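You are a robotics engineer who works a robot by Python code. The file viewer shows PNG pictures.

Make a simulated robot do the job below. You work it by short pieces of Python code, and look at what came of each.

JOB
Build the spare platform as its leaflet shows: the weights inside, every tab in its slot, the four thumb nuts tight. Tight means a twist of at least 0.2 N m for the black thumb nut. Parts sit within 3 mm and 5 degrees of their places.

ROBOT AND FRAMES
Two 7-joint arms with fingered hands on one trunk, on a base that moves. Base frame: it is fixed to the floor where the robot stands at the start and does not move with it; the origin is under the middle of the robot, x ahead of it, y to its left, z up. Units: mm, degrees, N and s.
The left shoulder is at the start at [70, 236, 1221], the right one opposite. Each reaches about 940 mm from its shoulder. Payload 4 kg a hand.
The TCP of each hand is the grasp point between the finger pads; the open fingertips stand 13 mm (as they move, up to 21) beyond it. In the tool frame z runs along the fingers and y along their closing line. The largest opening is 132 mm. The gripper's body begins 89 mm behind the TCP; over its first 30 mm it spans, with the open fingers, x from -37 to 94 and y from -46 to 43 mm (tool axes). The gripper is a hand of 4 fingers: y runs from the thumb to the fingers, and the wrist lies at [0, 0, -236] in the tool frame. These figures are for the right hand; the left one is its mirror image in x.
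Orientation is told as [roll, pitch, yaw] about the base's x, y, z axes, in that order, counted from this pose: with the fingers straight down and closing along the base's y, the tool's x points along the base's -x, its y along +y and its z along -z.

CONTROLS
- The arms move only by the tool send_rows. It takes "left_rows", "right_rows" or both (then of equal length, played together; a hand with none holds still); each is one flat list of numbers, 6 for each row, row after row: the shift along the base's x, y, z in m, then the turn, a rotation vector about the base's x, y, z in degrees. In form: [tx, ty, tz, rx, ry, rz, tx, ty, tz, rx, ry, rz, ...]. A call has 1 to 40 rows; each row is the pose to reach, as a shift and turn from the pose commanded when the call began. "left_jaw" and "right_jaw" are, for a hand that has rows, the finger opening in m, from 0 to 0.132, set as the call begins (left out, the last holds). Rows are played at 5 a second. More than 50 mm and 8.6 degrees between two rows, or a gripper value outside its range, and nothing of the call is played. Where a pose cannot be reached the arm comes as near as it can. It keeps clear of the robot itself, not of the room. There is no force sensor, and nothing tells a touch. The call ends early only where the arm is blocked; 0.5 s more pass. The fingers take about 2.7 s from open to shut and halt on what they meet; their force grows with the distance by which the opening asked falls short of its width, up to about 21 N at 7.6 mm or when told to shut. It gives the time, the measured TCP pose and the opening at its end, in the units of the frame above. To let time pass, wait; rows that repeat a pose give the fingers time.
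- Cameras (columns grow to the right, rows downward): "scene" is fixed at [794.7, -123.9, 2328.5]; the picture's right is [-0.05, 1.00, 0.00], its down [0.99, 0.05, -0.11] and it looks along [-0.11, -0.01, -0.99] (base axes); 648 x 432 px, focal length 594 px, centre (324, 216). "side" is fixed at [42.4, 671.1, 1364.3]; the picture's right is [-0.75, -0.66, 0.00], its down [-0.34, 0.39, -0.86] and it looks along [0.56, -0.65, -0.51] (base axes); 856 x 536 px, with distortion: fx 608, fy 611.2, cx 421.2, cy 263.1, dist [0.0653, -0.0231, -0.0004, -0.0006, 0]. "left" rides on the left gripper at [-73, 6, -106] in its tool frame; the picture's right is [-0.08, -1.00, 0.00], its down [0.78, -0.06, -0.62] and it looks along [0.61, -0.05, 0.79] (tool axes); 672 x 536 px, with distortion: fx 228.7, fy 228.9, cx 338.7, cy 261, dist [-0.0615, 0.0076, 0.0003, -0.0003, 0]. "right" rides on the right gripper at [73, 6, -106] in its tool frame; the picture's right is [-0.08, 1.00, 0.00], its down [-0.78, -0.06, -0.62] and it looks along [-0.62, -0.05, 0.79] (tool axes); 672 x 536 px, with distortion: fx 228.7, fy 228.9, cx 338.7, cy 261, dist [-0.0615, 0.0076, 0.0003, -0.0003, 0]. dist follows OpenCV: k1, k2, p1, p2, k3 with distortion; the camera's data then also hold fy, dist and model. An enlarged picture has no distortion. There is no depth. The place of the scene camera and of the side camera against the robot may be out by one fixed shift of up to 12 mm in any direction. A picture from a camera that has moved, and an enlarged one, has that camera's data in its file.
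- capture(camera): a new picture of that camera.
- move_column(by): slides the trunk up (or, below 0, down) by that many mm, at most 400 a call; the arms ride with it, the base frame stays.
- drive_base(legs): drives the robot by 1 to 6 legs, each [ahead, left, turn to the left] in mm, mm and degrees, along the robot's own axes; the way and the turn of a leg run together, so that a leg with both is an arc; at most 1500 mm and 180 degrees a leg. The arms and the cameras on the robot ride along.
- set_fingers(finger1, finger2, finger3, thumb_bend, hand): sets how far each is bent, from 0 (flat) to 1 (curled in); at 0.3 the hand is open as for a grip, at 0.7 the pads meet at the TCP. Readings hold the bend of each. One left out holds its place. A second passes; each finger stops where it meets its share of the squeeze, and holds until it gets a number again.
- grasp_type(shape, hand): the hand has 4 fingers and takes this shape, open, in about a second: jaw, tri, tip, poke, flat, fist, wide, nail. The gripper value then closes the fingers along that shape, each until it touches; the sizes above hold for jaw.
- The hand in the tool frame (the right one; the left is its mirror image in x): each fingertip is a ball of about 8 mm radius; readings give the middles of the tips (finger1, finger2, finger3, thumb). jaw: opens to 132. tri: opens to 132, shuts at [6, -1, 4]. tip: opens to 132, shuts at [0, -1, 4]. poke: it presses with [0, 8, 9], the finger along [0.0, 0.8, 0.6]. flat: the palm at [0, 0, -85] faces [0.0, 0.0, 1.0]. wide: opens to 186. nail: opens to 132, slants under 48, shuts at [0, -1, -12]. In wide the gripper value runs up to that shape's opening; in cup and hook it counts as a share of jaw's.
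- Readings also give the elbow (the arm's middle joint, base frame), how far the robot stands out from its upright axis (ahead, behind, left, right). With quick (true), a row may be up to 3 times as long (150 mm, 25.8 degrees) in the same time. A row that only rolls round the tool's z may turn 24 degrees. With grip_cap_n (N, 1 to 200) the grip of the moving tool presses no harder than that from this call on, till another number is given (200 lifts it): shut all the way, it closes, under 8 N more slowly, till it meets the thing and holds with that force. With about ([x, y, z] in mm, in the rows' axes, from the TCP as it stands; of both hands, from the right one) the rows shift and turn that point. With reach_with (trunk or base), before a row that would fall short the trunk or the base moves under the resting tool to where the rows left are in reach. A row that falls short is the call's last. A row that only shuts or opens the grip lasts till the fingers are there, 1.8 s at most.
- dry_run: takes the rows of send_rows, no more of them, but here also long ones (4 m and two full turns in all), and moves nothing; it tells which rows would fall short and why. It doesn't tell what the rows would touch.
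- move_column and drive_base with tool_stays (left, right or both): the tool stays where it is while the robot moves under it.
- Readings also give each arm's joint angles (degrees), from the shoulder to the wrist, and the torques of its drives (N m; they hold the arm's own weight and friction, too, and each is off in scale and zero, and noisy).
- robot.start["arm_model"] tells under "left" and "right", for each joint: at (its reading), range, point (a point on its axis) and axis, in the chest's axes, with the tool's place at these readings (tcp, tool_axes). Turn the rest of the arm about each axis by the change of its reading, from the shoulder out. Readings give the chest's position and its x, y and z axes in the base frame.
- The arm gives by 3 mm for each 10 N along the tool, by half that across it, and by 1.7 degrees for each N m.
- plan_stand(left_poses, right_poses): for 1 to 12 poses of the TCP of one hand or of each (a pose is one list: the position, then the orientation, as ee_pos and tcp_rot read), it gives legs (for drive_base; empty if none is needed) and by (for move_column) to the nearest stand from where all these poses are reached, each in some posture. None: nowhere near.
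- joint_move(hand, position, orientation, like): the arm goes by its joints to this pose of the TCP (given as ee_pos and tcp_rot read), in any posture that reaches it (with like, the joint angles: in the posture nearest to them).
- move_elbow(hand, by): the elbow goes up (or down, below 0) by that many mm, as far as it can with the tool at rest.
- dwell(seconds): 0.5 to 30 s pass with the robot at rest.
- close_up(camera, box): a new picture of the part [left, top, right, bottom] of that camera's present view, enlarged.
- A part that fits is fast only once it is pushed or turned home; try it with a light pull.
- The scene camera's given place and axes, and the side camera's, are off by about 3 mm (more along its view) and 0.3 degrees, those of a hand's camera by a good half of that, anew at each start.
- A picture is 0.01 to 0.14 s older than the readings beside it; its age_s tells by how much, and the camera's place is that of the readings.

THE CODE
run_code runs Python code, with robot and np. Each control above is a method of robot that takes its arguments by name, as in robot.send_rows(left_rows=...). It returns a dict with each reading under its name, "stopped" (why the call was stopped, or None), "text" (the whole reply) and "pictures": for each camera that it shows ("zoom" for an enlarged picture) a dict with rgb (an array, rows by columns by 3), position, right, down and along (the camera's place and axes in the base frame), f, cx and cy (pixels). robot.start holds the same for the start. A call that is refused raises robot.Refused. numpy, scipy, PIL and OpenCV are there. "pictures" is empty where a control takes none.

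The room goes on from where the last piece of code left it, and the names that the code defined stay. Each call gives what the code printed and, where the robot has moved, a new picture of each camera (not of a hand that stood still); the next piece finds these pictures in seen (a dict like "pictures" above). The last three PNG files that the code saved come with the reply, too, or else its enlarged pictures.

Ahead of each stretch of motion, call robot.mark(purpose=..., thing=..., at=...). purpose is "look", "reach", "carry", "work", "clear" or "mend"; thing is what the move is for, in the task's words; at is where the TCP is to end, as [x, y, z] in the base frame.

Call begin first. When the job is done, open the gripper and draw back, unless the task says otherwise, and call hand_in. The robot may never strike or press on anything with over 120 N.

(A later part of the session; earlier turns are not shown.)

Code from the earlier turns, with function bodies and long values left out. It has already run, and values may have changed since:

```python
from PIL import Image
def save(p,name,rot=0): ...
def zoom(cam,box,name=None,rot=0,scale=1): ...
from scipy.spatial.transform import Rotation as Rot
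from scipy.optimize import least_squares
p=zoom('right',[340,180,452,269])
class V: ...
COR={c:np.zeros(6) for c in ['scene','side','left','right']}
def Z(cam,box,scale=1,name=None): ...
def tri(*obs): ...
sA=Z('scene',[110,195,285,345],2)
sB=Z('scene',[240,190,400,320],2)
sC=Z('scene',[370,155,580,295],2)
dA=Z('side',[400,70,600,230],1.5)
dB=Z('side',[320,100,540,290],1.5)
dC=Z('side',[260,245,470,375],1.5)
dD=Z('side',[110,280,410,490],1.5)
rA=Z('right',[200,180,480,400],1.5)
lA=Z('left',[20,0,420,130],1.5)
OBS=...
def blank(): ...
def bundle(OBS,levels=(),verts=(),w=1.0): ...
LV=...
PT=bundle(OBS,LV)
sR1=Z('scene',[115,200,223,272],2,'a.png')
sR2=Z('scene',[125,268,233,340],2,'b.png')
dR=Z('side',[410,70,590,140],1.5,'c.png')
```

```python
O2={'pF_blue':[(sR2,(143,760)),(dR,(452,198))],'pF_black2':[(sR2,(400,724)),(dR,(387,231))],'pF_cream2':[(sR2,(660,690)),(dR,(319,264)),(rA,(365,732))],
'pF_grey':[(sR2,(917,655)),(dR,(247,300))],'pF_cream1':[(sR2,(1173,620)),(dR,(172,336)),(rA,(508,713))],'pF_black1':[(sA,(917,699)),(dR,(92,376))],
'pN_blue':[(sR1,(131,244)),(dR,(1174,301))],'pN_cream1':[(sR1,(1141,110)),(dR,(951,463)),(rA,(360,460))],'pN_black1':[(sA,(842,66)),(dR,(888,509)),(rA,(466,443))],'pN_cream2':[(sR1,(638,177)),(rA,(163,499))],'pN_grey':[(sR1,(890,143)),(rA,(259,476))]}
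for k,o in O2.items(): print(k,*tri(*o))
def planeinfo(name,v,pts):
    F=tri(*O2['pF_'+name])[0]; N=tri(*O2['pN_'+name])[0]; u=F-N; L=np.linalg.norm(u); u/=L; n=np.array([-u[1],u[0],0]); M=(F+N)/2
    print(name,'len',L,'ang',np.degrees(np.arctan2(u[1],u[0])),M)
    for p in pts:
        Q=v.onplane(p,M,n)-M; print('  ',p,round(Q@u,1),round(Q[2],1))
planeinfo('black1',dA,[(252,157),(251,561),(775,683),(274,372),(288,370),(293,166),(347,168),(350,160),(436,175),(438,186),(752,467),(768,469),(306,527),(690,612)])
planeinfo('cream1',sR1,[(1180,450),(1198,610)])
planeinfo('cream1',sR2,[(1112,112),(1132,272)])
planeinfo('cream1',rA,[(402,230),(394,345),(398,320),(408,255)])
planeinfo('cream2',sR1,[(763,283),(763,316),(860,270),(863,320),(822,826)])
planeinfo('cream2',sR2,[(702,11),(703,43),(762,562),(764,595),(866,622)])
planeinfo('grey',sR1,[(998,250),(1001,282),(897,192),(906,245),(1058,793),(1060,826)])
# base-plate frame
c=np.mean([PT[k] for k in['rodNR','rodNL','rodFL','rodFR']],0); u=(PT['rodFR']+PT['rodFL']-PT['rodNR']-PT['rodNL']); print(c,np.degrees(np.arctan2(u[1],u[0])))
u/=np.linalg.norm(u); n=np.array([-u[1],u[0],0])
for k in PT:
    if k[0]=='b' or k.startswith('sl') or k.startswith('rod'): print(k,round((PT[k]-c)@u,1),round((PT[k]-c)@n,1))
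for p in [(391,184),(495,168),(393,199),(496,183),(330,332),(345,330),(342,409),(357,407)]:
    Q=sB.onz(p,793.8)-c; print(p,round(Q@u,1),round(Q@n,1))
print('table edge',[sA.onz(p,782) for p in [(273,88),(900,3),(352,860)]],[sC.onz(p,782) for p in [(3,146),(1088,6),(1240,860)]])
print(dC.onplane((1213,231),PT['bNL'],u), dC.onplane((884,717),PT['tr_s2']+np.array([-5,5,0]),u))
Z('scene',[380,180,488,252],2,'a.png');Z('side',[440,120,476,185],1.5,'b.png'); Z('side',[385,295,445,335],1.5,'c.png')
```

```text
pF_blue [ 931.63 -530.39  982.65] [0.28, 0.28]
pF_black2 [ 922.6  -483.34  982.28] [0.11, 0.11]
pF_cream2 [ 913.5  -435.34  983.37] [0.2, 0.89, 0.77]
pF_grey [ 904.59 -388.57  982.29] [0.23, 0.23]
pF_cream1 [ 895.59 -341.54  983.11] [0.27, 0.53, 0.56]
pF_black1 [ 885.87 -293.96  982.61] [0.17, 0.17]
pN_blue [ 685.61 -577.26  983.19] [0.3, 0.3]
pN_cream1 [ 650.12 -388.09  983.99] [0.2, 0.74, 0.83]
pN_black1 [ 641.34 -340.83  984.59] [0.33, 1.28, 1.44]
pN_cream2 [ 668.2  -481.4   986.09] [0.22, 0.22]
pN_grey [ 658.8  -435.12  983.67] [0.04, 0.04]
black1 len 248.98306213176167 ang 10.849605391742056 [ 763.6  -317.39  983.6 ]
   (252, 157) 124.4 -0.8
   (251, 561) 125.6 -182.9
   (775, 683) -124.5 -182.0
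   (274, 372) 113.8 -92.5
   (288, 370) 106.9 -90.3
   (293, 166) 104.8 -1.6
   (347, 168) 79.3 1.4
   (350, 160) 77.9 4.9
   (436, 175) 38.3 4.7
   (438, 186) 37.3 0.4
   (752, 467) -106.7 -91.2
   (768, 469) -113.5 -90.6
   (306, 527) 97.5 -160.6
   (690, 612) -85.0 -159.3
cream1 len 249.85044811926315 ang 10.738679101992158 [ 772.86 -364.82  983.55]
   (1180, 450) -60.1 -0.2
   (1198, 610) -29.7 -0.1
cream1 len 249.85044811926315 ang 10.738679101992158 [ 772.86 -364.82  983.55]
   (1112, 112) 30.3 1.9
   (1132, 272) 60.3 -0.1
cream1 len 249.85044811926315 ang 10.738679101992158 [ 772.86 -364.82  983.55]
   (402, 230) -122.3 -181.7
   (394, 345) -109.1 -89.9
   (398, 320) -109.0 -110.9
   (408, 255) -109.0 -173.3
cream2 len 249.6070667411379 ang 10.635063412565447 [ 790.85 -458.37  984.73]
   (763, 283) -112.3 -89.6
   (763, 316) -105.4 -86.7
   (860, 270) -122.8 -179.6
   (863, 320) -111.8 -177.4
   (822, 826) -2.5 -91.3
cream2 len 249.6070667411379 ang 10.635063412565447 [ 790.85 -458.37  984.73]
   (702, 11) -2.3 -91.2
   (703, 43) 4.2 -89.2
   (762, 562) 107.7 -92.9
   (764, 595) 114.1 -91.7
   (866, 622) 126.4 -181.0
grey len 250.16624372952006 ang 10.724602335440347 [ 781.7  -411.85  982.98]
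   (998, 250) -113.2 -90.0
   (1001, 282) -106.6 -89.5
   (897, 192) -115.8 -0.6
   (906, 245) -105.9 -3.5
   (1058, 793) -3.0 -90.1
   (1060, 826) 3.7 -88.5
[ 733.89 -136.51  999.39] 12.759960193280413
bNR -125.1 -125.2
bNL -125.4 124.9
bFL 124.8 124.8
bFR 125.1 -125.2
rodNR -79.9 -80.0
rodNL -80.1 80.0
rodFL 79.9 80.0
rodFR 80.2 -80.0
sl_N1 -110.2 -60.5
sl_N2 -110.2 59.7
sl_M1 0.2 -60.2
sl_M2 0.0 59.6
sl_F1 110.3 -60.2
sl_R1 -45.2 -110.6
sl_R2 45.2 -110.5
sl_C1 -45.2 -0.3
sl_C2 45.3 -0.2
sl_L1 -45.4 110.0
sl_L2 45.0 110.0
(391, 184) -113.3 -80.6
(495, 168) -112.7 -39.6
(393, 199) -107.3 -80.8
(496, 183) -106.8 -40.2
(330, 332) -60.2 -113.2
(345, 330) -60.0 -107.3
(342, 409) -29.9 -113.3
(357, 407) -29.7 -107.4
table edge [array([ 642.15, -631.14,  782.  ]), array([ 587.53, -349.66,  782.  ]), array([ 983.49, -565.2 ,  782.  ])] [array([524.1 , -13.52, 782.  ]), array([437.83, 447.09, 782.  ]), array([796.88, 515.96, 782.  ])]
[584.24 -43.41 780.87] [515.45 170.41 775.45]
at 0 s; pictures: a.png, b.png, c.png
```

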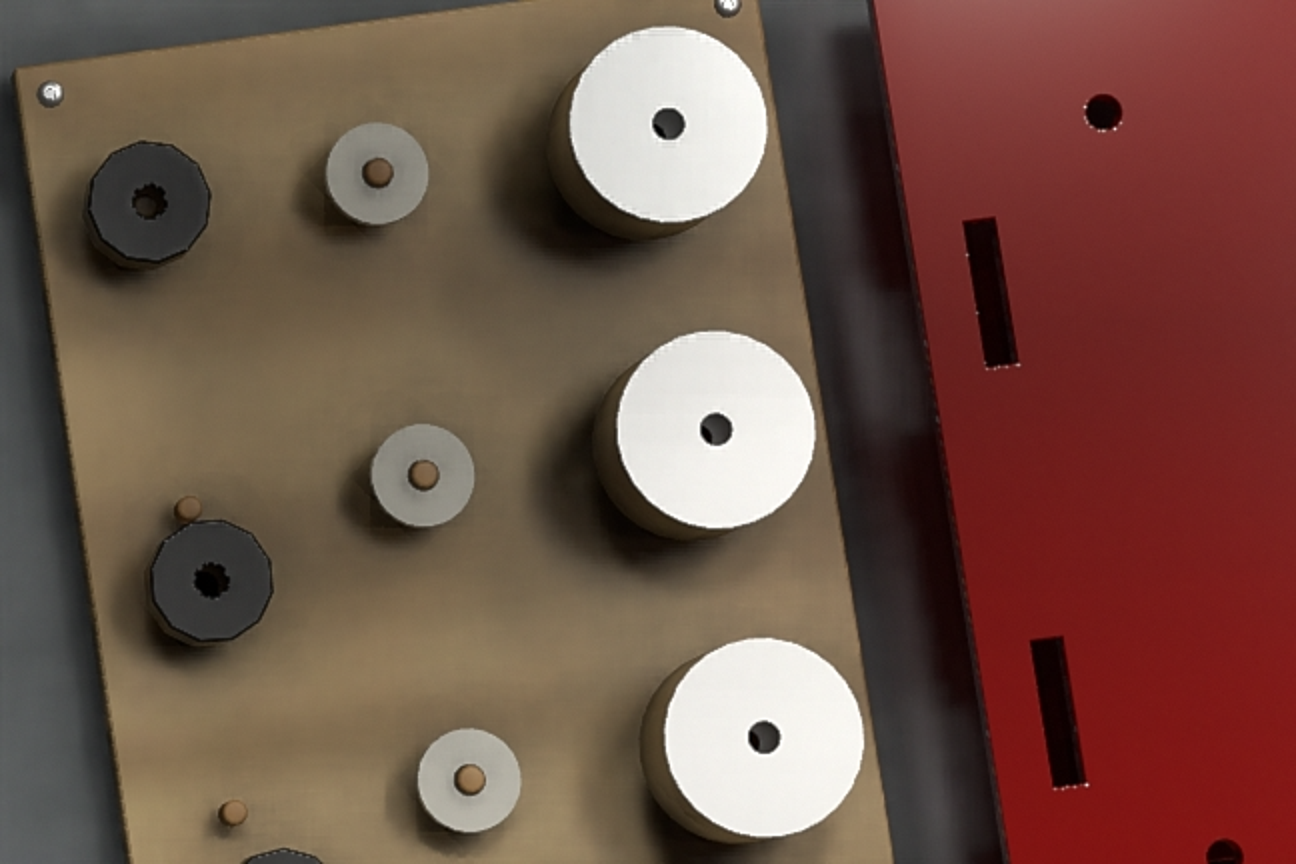

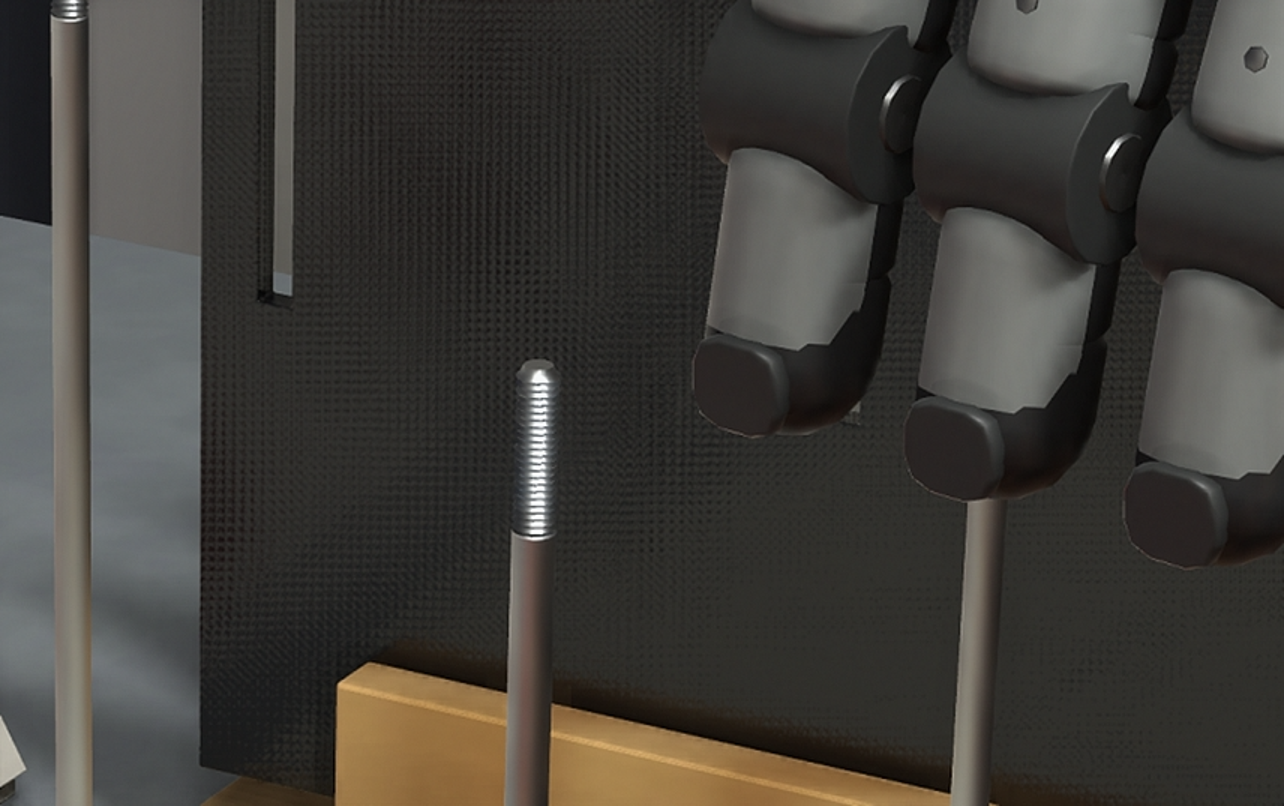

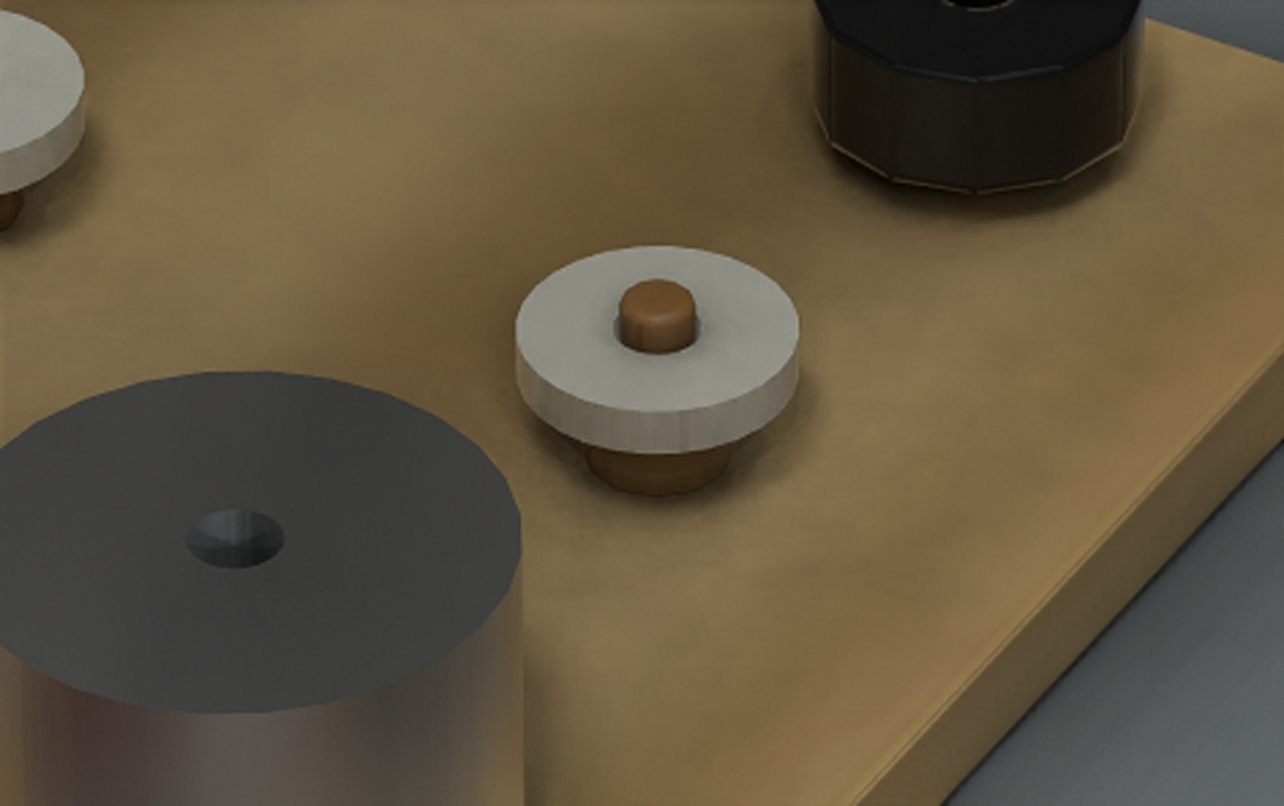

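```python
R0=np.diag([-1.,1,-1])
def RPY(r): return Rot.from_euler('xyz',r,degrees=True).as_matrix()@R0
def toRPY(R): return Rot.from_matrix(R@R0.T).as_euler('xyz',degrees=True)
def Rz(a): return Rot.from_euler('z',a,degrees=True).as_matrix()
def RV(v): return Rot.from_rotvec(np.radians(v)).as_matrix()
def toRV(R): return np.degrees(Rot.from_matrix(R).as_rotvec())
def tilted(hand,phi,al):
    a=np.radians(al); h=np.array([np.cos(np.radians(phi)),np.sin(np.radians(phi)),0]); zz=np.array([0,0,1.])
    z=-(np.sin(a)*h+np.cos(a)*zz); camside=np.cos(a)*h-np.sin(a)*zz
    x=camside if hand=='right' else -camside
    return np.array([x,np.cross(z,x),z]).T
AM=robot.start['arm_model']
def fk(hand,q):
    m=AM[hand]; R=np.eye(3); t=np.zeros(3); pts=[]
    for i in range(7):
        a=np.array(m['axis'][i]); a=a/np.linalg.norm(a); p=np.array(m['point'][i]); pts.append(R@p+t)
        Ri=Rot.from_rotvec(a*np.radians(q[i]-m['at'][i])).as_matrix(); t=t+R@(p-Ri@p); R=R@Ri
    return R@np.array(m['tcp'])+t, R@np.array(m['tool_axes']).T, np.array(pts)
def ik(hand,P,R,stand,q0):
    X,Y,th,zc=stand; Rc=Rz(th); Pc=Rc.T@(np.array(P)-[X,Y,zc]); Rt=Rc.T@R
    lo,hi=np.array(AM[hand]['range']).T; mid=(lo+hi)/2
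    def res(q):
        p,r,_=fk(hand,q); return np.r_[p-Pc,5*toRV(r@Rt.T),0.3*((q-mid)/(hi-lo)*2)**3]
    s=least_squares(res,np.clip(q0,lo+1,hi-1),bounds=(lo,hi)); p,r,pts=fk(hand,s.x)
    return s.x,np.linalg.norm(s.fun[:6]),pts@Rc.T+[X,Y,zc]
BC=np.array([733.89,-136.51,0]); BA=12.76
def PL(u,n,z): return BC+Rz(BA)@np.array([u,n,0.])+[0,0,z]
jobs=[('left','w1',[551,152,815],tilted('left',190,33)),('left','w4',[746,189,815],tilted('left',190,33)),
('left','FRtop',PL(80,-80,1040),tilted('left',148,33)),('left','FRbot',PL(80,-80,820),tilted('left',148,33)),('left','NLtop',PL(-80,80,1040),tilted('left',170,33)),
('left','nut',[767,81,805],RPY([0,0,100])),('left','nutFR',PL(80,-80,1000),RPY([0,0,100])),('left','nutNL',PL(-80,80,1000),RPY([0,0,100])),('left','lidL',[584,461,820],RPY([0,0,11])),
('right','blue',[809,-557,965],RPY([0,0,11])),('right','blueup',[809,-557,1190],RPY([0,0,11])),('right','farup',PL(110,0,1190),RPY([0,0,103])),('right','farup-',PL(110,0,1190),RPY([0,0,-77])),('right','far',PL(110,0,955),RPY([0,0,103])),('right','nearup',PL(-110,0,1190),RPY([0,0,103])),('right','leftup',PL(0,110,1190),RPY([0,0,13])),('right','lidR',[631,215,820],RPY([0,0,11]))]
for stand in [(205,-100,10.7,1221),(205,-100,10.7,1340)]:
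    print(stand)
    for h,nm,P,R in jobs:
        q,e,pts=ik(h,P,R,stand,AM[h]['at']); print(' ',h,nm,np.round(q),round(e,1),'elbow',np.round(pts[3]))
r=robot.plan_stand(left_poses=[list(map(float,np.r_[P,toRPY(R)])) for h,nm,P,R in jobs if h=='left'],right_poses=[list(map(float,np.r_[P,toRPY(R)])) for h,nm,P,R in jobs if h=='right']); print(r['text'])
Z('side',[400,220,620,536],1,'a.png')
```

```text
(205, -100, 10.7, 1221)
  left w1 [  96.   27. -135.  141.  -71.  -59.  113.] 0.0 elbow [ 514.  341. 1231.]
  left w4 [ 74.  45. -94. 109. -59. -44.  52.] 0.0 elbow [ 439.  410. 1144.]
  left FRtop [ 109.   -5. -100.   78.  -58.   -1.   44.] 0.0 elbow [ 558.  145. 1328.]
  left FRbot [ 65.  -4. -80.  67. -53. -37.   6.] 0.0 elbow [ 547.  150. 1084.]
  left NLtop [ 132.    5. -106.  130.  -62.   -7.  104.] 0.0 elbow [ 487.  195. 1447.]
  left nut [  94.   10. -118.   73.  -64.   12.  -26.] 0.0 elbow [ 561.  243. 1231.]
  left nutFR [ 115.  -23. -123.   51.  -60.   42.   -8.] 50.8 elbow [ 539.   41. 1336.]
  left nutNL [ 125.    1. -113.  103.  -60.   29.   13.] 0.0 elbow [ 517.  173. 1411.]
  left lidL [  98.   69. -118.   92.  -70.    2. -156.] 0.0 elbow [ 319.  481. 1229.]
  right blue [-39. 130.   9.  83. -55.  35.  21.] 0.0 elbow [ 528. -543. 1380.]
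  right blueup [-31. 147.   5.  61. -83.  59.  -6.] 0.0 elbow [ 522. -469. 1457.]
  right farup [-53. 147.  76.  88. -84.  29. -36.] 89.5 elbow [ 588. -433. 1404.]
  right farup- [-53. 147.  76.  88. -84.  29. 144.] 89.6 elbow [ 588. -433. 1404.]
  right far [-66. 147.  62.  95. -64.  17. -29.] 69.7 elbow [ 625. -428. 1334.]
  right nearup [-35. 147.  74. 116. -84.  48. -13.] 5.0 elbow [ 523. -446. 1470.]
  right leftup [-52. 147.  87. 107. -82.  33.  77.] 95.8 elbow [ 585. -433. 1409.]
  right lidR [-66. 147.  57. 125. -33.   1.  89.] 300.4 elbow [ 626. -429. 1331.]
(205, -100, 10.7, 1340)
  left w1 [ -1.  49. -60. 124.  25. -66. -43.] 0.0 elbow [ 192.  386. 1091.]
  left w4 [ 29.  38. -55.  96. -33. -56.   0.] 0.0 elbow [ 344.  366. 1097.]
  left FRtop [ 89.  -4. -95.  75. -57. -19.  32.] 0.0 elbow [ 575.  153. 1332.]
  left FRbot [ 49.  -7. -73.  53. -33. -39. -25.] 0.0 elbow [ 498.  120. 1123.]
  left NLtop [ 114.   -1. -115.  127.  -64.  -27.  105.] 0.0 elbow [ 550.  171. 1468.]
  left nut [  75.    7. -109.   54.  -65.   -1.  -41.] 0.0 elbow [ 552.  218. 1240.]
  left nutFR [  95.  -23. -112.   43.  -69.   20.  -21.] 51.7 elbow [ 559.   42. 1357.]
  left nutNL [ 108.   -1. -115.  101.  -62.   13.   10.] 0.0 elbow [ 561.  171. 1436.]
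  left lidL [  78.   62. -112.   81.  -57.   -1. -160.] 0.0 elbow [ 348.  467. 1289.]
  right blue [-56. 129.  12.  80. -42.  28.  26.] 0.0 elbow [ 562. -543. 1440.]
  right blueup [-30. 138.   4.  79. -62.  46.  16.] 0.0 elbow [ 510. -517. 1550.]
  right farup [-66. 147.  80.  89. -83.  19. -35.] 66.4 elbow [ 623. -426. 1462.]
  right farup- [-66. 147.  80.  89. -83.  19. 145.] 66.5 elbow [ 623. -426. 1462.]
  right far [-66. 147.  45. 100. -44.  11. -26.] 102.7 elbow [ 626. -433. 1445.]
  right nearup [-42. 147.  64. 127. -68.  34.  -1.] 0.0 elbow [ 554. -441. 1561.]
  right leftup [-66. 147.  87. 111. -79.  21.  79.] 81.7 elbow [ 621. -426. 1465.]
  right lidR [-66. 147.  46. 126. -25.  -3.  84.] 355.3 elbow [ 626. -432. 1445.]
legs: None
by: None
at 0 s; pictures: scene, side, a.png
```

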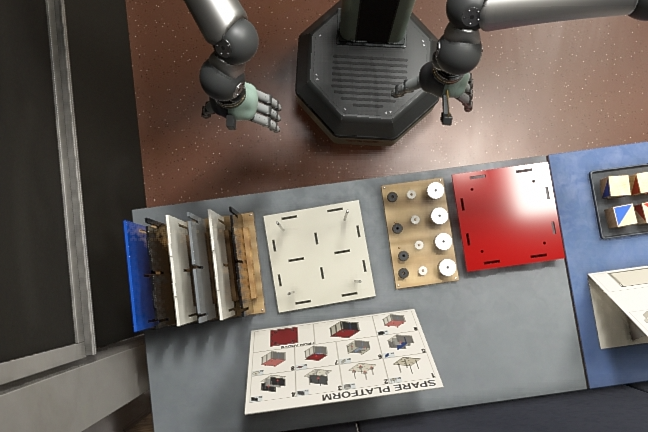

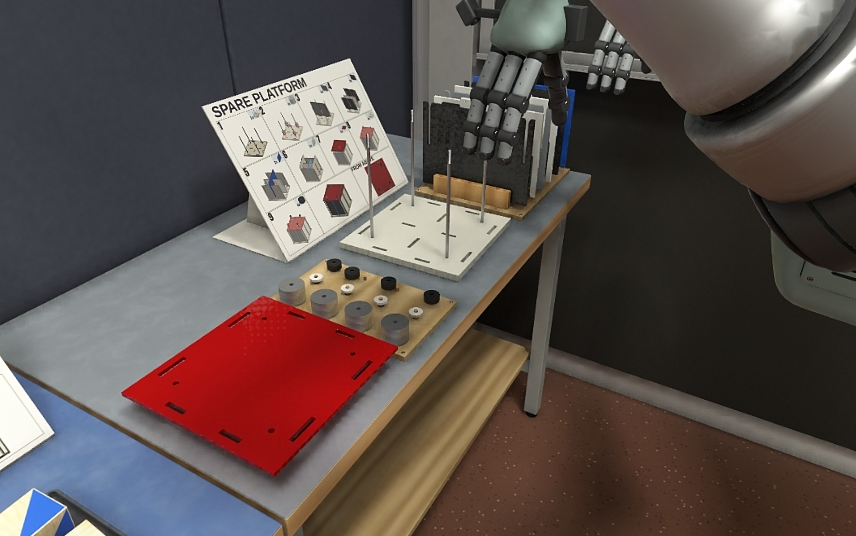

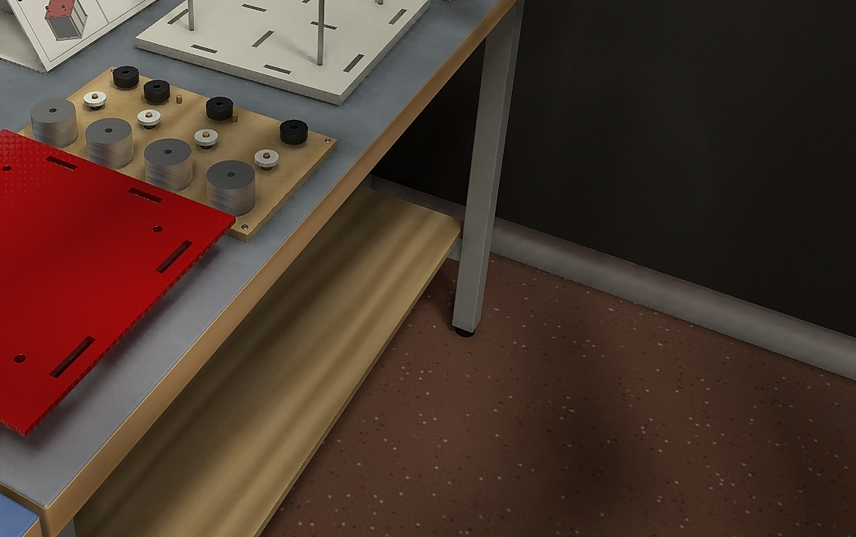

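```python
rng=np.random.default_rng(0)
def marg(hand,q):
    lo,hi=np.array(AM[hand]['range']).T; return np.minimum(q-lo,hi-q)
def ikms(hand,P,R,stand,n=8):
    lo,hi=np.array(AM[hand]['range']).T; out=[]
    for i in range(n):
        q0=np.array([rng.uniform(30,130),rng.uniform(0,50),rng.uniform(-120,120),90,rng.uniform(-60,60),0,rng.uniform(-100,100)])
        q,e,pts=ik(hand,P,R,stand,q0); out.append((e>0.5,-marg(hand,q)[:6].min() if e<=0.5 else e,q,e,pts))
    out.sort(key=lambda t:t[:2]); return out[0][2:]
for stand in [(215,-150,10.7,1330)]:
    print(stand)
    for h,nm,P,R in jobs:
        if nm in('lidL','lidR','farup-'): continue
        q,e,pts=ikms(h,P,R,stand,4); print(' ',h,nm,np.round(q),round(e,1),'elbow',np.round(pts[3]))
s0=V(robot.start['pictures']['scene'],'scene')
print([s0.onz(p,0) for p in [(127,5),(146,200)]])
print('base',[s0.onz(p,100) for p in [(331,143),(390,146),(296,100),(298,37)]])
v=Z('side',[400,220,620,536],1)
print('leg',v.onz((463,335),0))
blank()
```

```text
(215, -150, 10.7, 1330)
  left w1 [  3.  62. -61. 127.   7. -61. -20.] 0.0 elbow [ 209.  387. 1142.]
  left w4 [ 29.  45. -54.  98. -36. -51.   2.] 0.0 elbow [ 336.  345. 1109.]
  left FRtop [ 92.   4. -98.  85. -56. -17.  35.] 0.0 elbow [ 580.  154. 1342.]
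  left FRbot [ 48.   2. -72.  65. -38. -40. -20.] 0.0 elbow [ 502.  126. 1107.]
  left NLtop [ 116.    8. -117.  134.  -63.  -29.  102.] 0.0 elbow [ 547.  173. 1469.]
  left nut [  77.   15. -110.   62.  -64.   -0.  -41.] 0.0 elbow [ 552.  215. 1244.]
  left nutFR [ 100.  -23. -122.   44.  -66.   31.  -19.] 23.5 elbow [ 568.   -6. 1367.]
  left nutNL [ 110.    7. -117.  108.  -61.   12.    9.] 0.0 elbow [ 559.  168. 1439.]
  right blue [106.   3. 123.  86.  57.  18.  90.] 0.0 elbow [ 663. -346. 1411.]
  right blueup [135.   2. 122.  88.  58.  46.  90.] 0.0 elbow [ 584. -357. 1563.]
  right farup [ 128.    2. -133.   68.  -66.   50.  -30.] 0.0 elbow [ 606. -307. 1527.]
  right far [  98.    7. -121.   66.  -65.   20.  -32.] 0.0 elbow [ 668. -322. 1365.]
  right nearup [ 139.   25. -113.  123.  -65.   36.    4.] 0.0 elbow [ 568. -445. 1568.]
  right leftup [ 133.    1. -119.   89.  -63.   43.   85.] 0.0 elbow [ 581. -299. 1556.]
[array([-277.58, -988.56,    0.  ]), array([ 520.81, -840.42,    0.  ])]
base [array([ 274.72, -123.28,  100.  ]), array([273.92, 102.14, 100.  ]), array([ 113.74, -266.91,  100.  ]), array([-138.29, -274.37,  100.  ])]
leg [ 686.8  -568.82    0.  ]
at 0 s; pictures: z.png
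```

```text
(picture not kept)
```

```python
def segd(P,A,B):
    d=B-A; t=np.clip((P-A)@d/(d@d),0,1); return np.linalg.norm(P-A-t*d)
RODS={k:PT['rod'+k].copy() for k in ['NR','NL','FL','FR']}
def armclear(pts,P,R):
    out={}
    for k,T in RODS.items():
        m=1e9
        for dz in range(0,100,20):
            Q=T-[0,0,dz]
            m=min(m,segd(Q,pts[3],pts[4])-50,segd(Q,pts[4],pts[5])-48,segd(Q,pts[5],P-R[:,2]*120)-45)
        out[k]=round(m)
    return out
def ikq3(hand,P,R,stand,q3,q0):
    X,Y,th,zc=stand; Rc=Rz(th); Pc=Rc.T@(np.array(P)-[X,Y,zc]); Rt=Rc.T@R
    lo,hi=np.array(AM[hand]['range']).T
    def res(q):
        p,r,_=fk(hand,q); return np.r_[p-Pc,5*toRV(r@Rt.T),(q[2]-q3)]
    s=least_squares(res,np.clip(q0,lo+1,hi-1),bounds=(lo,hi)); p,r,pts=fk(hand,s.x)
    return s.x,np.linalg.norm(s.fun[:6]),pts@Rc.T+[X,Y,zc]
for zc in (1221,1340):
  for phi in (128,148):
    P=PL(80,-80,826);R=tilted('left',phi,33)
    for q3 in (-60,-90,-120):
        q,e,pts=ikq3('left',P,R,(215,-150,10.7,zc),q3,[60,5,q3,70,-50,-30,0]); print(zc,phi,np.round(q),round(e,1),np.round(pts[3]),np.round(pts[4]),armclear(pts,P,R))
for zc in (1221,1340):
  for h,nm,P,R in jobs:
    if h=='right' and nm not in('lidR','farup-'):
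        q,e,pts=ik(h,P,R,(215,-150,10.7,zc),[120,20,-120,90,-60,30,0]); print(zc,nm,np.round(q),round(e,1),np.round(pts[3]))
Z('scene',[370,0,520,135],2,'a.png');Z('scene',[170,0,320,140],2,'b.png')
```

```text
1221 128 [ 56.   3. -60.  71. -63. -33. -25.] 0.0 [ 530.  143. 1040.] [ 750.  -31. 1069.] {'NR': 100, 'NL': 68, 'FL': 20, 'FR': 21}
1221 128 [ 74.   7. -90.  74. -50. -14.  -5.] 0.0 [ 564.  168. 1125.] [ 739.  -50. 1087.] {'NR': 100, 'NL': 68, 'FL': 26, 'FR': 21}
1221 128 [  92.    2. -120.   78.  -29.   -1.   17.] 0.0 [ 582.  144. 1220.] [ 725.  -61. 1090.] {'NR': 100, 'NL': 66, 'FL': 26, 'FR': 21}
1221 148 [ 52.   2. -60.  76. -60. -50.  -7.] 0.0 [ 520.  131. 1022.] [ 723.  -60. 1063.] {'NR': 68, 'NL': 39, 'FL': 47, 'FR': 21}
1221 148 [ 73.   5. -90.  78. -52. -30.  17.] 0.0 [ 565.  153. 1120.] [ 717.  -82. 1088.] {'NR': 68, 'NL': 52, 'FL': 66, 'FR': 21}
1221 148 [  93.   -2. -120.   81.  -36.  -14.   40.] 0.0 [ 584.  120. 1226.] [ 702. -100. 1095.] {'NR': 68, 'NL': 51, 'FL': 68, 'FR': 21}
1340 128 [ 46.   0. -60.  57. -46. -32. -47.] 0.0 [ 498.  117. 1111.] [ 735.  -30. 1064.] {'NR': 100, 'NL': 66, 'FL': 22, 'FR': 21}
1340 128 [ 61.   3. -90.  59. -39. -14. -21.] 0.0 [ 539.  135. 1172.] [ 736.  -47. 1084.] {'NR': 100, 'NL': 68, 'FL': 26, 'FR': 21}
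1340 128 [  76.   -2. -120.   62.  -25.   -2.    4.] 0.0 [ 570.  120. 1240.] [ 726.  -60. 1090.] {'NR': 100, 'NL': 66, 'FL': 26, 'FR': 21}
1340 148 [ 40.  -0. -60.  65. -35. -47. -36.] 0.0 [ 474.  111. 1086.] [ 697.  -59. 1051.] {'NR': 68, 'NL': 24, 'FL': 59, 'FR': 21}
1340 148 [ 59.   2. -90.  64. -37. -31.  -3.] 0.0 [ 533.  131. 1161.] [ 709.  -74. 1079.] {'NR': 68, 'NL': 48, 'FL': 64, 'FR': 21}
1340 148 [  76.   -4. -120.   66.  -29.  -18.   25.] 0.0 [ 571.  105. 1241.] [ 704.  -93. 1093.] {'NR': 68, 'NL': 51, 'FL': 68, 'FR': 21}
1221 blue [ 126.   62. -134.   85.  -81.   17.   18.] 0.0 [ 535. -631. 1311.]
1221 blueup [ 152.   50. -147.   82.  -84.   33.   17.] 64.9 [ 502. -593. 1421.]
1221 farup [ 137.   -7. -147.   57.  -67.   72.  -39.] 0.0 [ 560. -263. 1456.]
1221 far [ 113.    7. -126.   71.  -66.   32.  -28.] 0.0 [ 649. -324. 1340.]
1221 nearup [ 153.   23. -115.  113.  -68.   53.   -4.] 0.0 [ 504. -443. 1511.]
1221 leftup [ 146.   -4. -125.   80.  -63.   61.   78.] 0.0 [ 520. -283. 1497.]
1340 blue [ 100.   65. -117.   82.  -73.    7.   16.] 0.0 [ 548. -635. 1358.]
1340 blueup [ 143.   54. -147.   83.  -84.   29.   15.] 3.9 [ 523. -606. 1501.]
1340 farup [ 127.    3. -132.   69.  -66.   48.  -30.] 0.0 [ 610. -309. 1532.]
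1340 far [  97.    7. -121.   65.  -65.   19.  -33.] 0.0 [ 668. -321. 1366.]
1340 nearup [ 137.   25. -114.  123.  -65.   34.    5.] 0.0 [ 573. -444. 1573.]
1340 leftup [ 131.    1. -119.   89.  -63.   42.   85.] 0.0 [ 586. -299. 1560.]
at 0 s; pictures: a.png, b.png
```

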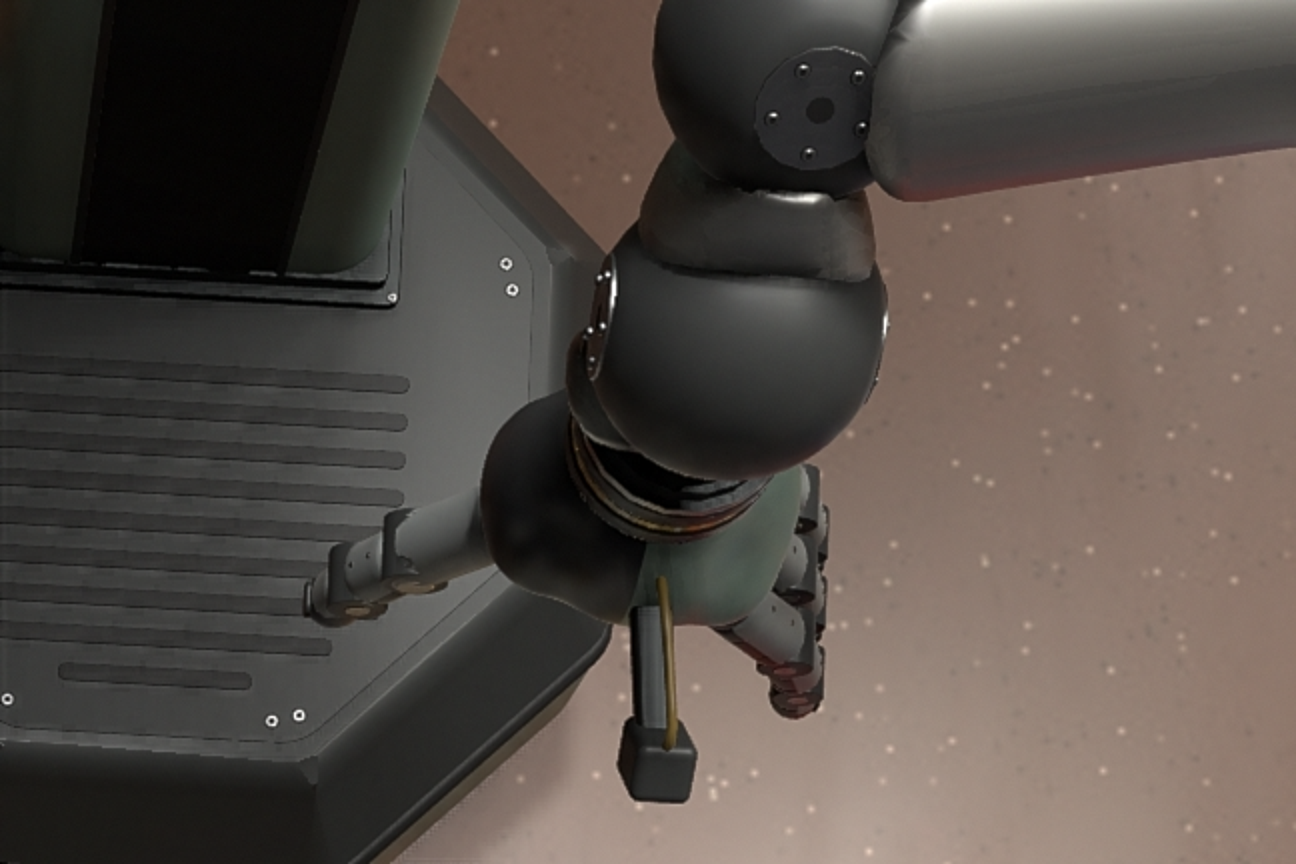

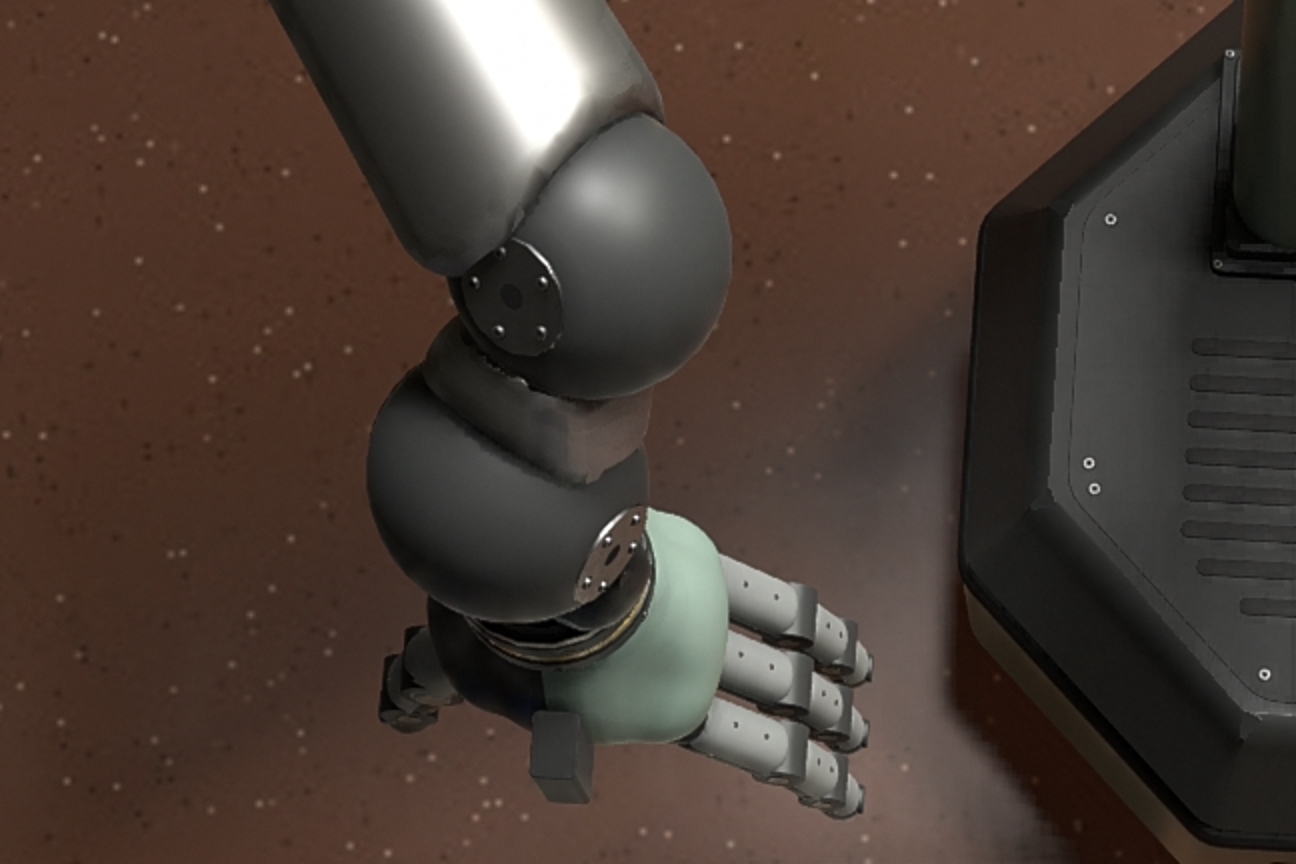

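```python
S=robot.start
LOG=[]
def upd(r):
    global S; S=r; LOG.append({k:v for k,v in r.items() if k not in('pictures','text')}); return r
def pos(h): return np.array(S[h+'_ee_pos'],float)
def ori(h): return RPY(S[h+'_tcp_rot'])
def show(*hs):
    print('t',S['time'],'stopped',S['stopped'],'base',S['robot x, y, heading'],'chest',S['chest position'])
    for h in hs: print(' ',h,S[h+'_ee_pos'],S[h+'_tcp_rot'],'w',S[h+'_gripper_width'],'q',S[h+'_joint angles'],'elb',S[h+'_elbow'],'\n    tips',S[h+'_fingertips'],S[h+'_bend'])
STAND=(215,-160,10.7,1345)
q,e,pts=ik('right',[785,-425,1140],RPY([0,0,10.7]),STAND,[120,30,-120,90,-60,30,0]); print(q,e)
tgt=Rz(-10.7)@(np.array([785,-425,1140.])-[215,-160,0])+[7,1,0]; print(tgt)
robot.mark(purpose='reach',thing='weights and panels',at=[float(x) for x in tgt])
upd(robot.move_column(by=125)); show('left','right')
try:
    upd(robot.joint_move(hand='right',position=[float(x) for x in tgt],orientation=[0,0,0],like=[float(x) for x in q])); print(S['text'][:300]); show('right')
except robot.Refused as ex: print('refused',ex)
```

```text
[ 133.91   50.6  -134.95  101.64  -76.45   24.03   43.19] 0.0003625383830022925
[ 517.89 -365.22 1140.  ]
t 2.1 stopped None base [7.1, 1.4, 0.1] chest [4.2, -1.1, 1345.1]
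  left [402.5, 81.2, 1249.4] [0.1, 0.3, 0.0] w 131.8 q [133.4, 26.6, -98.8, 119.1, -80.4, 39.1, -87.2] elb [307.7, 362.4, 1564.6] 
    tips [[-22.6, 74.0, 4.3], [-0.2, 74.3, 5.1], [22.1, 73.9, 4.8], [0.5, -75.3, 4.2]] [0.3, 0.3, 0.3, 0.3]
  right [464.1, -314.8, 1228.0] [0.1, 0.1, 0.1] w 132.0 q [-20.5, 141.0, 28.7, 115.0, -64.2, 40.5, 57.1] elb [195.0, -439.2, 1596.8] 
    tips [[22.4, 74.1, 3.8], [0.0, 73.4, 5.0], [-22.9, 74.0, 5.2], [0.1, -74.8, 4.2]] [0.3, 0.3, 0.3, 0.3]
time: 8.9
left_ee_pos: [402.3, 81.6, 1249.5]
left_tcp_rot: [0.1, 0.3, 0.0]
left_gripper_width: 131.8
left_shape: jaw
left_bend: [0.3, 0.3, 0.3, 0.3]
left_fingertips: [[-22.6, 74.0, 4.3], [-0.2, 74.3, 5.1], [22.1, 73.9, 4.8], [0.5, -75.3, 4.2]]
left_joint angles: [133.9, 26.5, -99.2, 119.1, -80.0, 39
t 8.9 stopped None base [7.1, 1.4, 0.1] chest [4.1, -1.3, 1344.9]
  right [519.1, -365.7, 1140.3] [0.2, 0.1, 0.2] w 132.0 q [134.0, 50.8, -134.2, 102.0, -76.9, 24.0, 43.3] elb [254.5, -489.3, 1494.1] 
    tips [[22.4, 74.1, 3.8], [0.0, 73.4, 5.0], [-22.9, 74.0, 5.2], [0.1, -74.8, 4.2]] [0.3, 0.3, 0.3, 0.3]
at 9 s; pictures: scene, right, left, side
```

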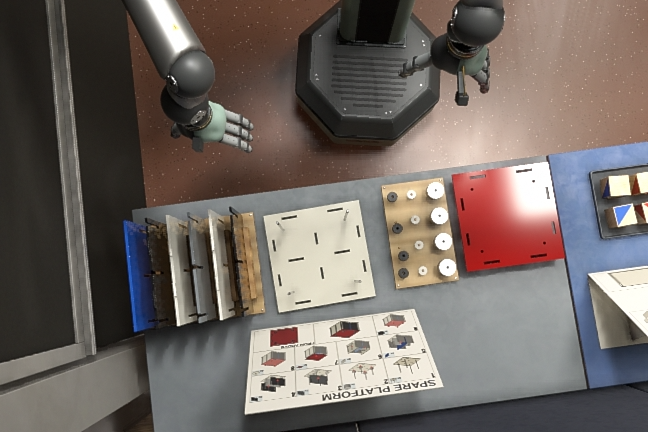

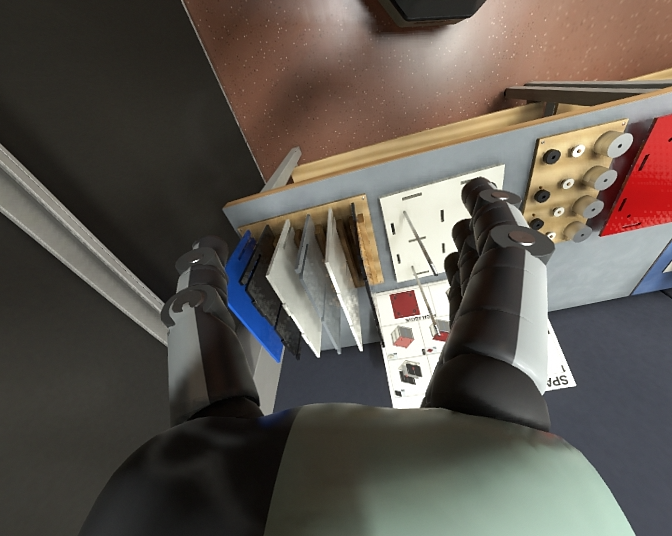

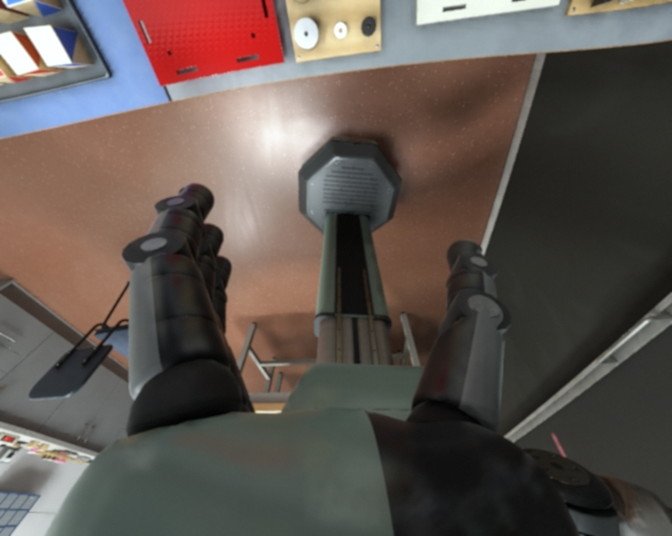

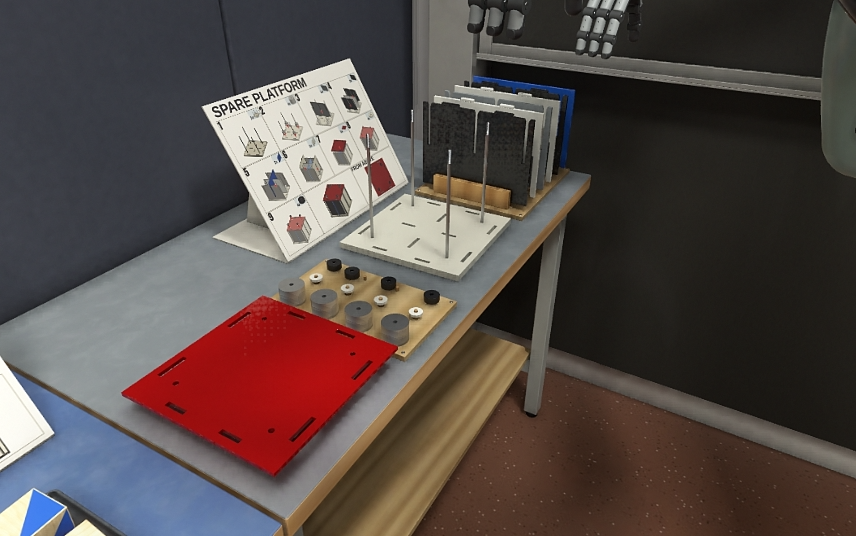

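```python
dR2=Z('side',[410,65,590,140],1.5,'a.png'); dR3=Z('side',[410,120,590,225],1.5)
rB=Z('right',[220,160,470,370],1.5,'b.png'); rC=Z('right',[500,100,672,250],1.5,'c.png'); lB=Z('left',[120,0,620,110],1.5)
robot.mark(purpose='reach',thing='weights',at=[590,-5,1249])
upd(robot.drive_base(legs=[[192,-180,10.6]])); show('left','right')
```

```text
t 11.3 stopped None base [213.2, -164.8, 10.7] chest [215.9, -165.3, 1346.3]
  left [592.4, -12.2, 1249.8] [0.3, 0.3, 10.5] w 131.8 q [133.8, 26.5, -99.2, 119.0, -80.0, 39.4, -87.2] elb [444.3, 250.4, 1569.1] 
    tips [[-22.6, 74.0, 4.3], [-0.2, 74.3, 5.1], [22.1, 73.9, 4.8], [0.5, -75.3, 4.2]] [0.3, 0.3, 0.3, 0.3]
  right [786.9, -429.6, 1139.1] [0.4, 0.2, 10.6] w 132.0 q [133.9, 50.7, -134.1, 101.9, -76.9, 24.1, 43.3] elb [550.8, -598.4, 1495.3] 
    tips [[22.4, 74.1, 3.8], [0.0, 73.4, 5.0], [-22.9, 74.0, 5.2], [0.1, -74.8, 4.2]] [0.3, 0.3, 0.3, 0.3]
at 11 s; pictures: scene, right, left, side, a.png, b.png, c.png
```

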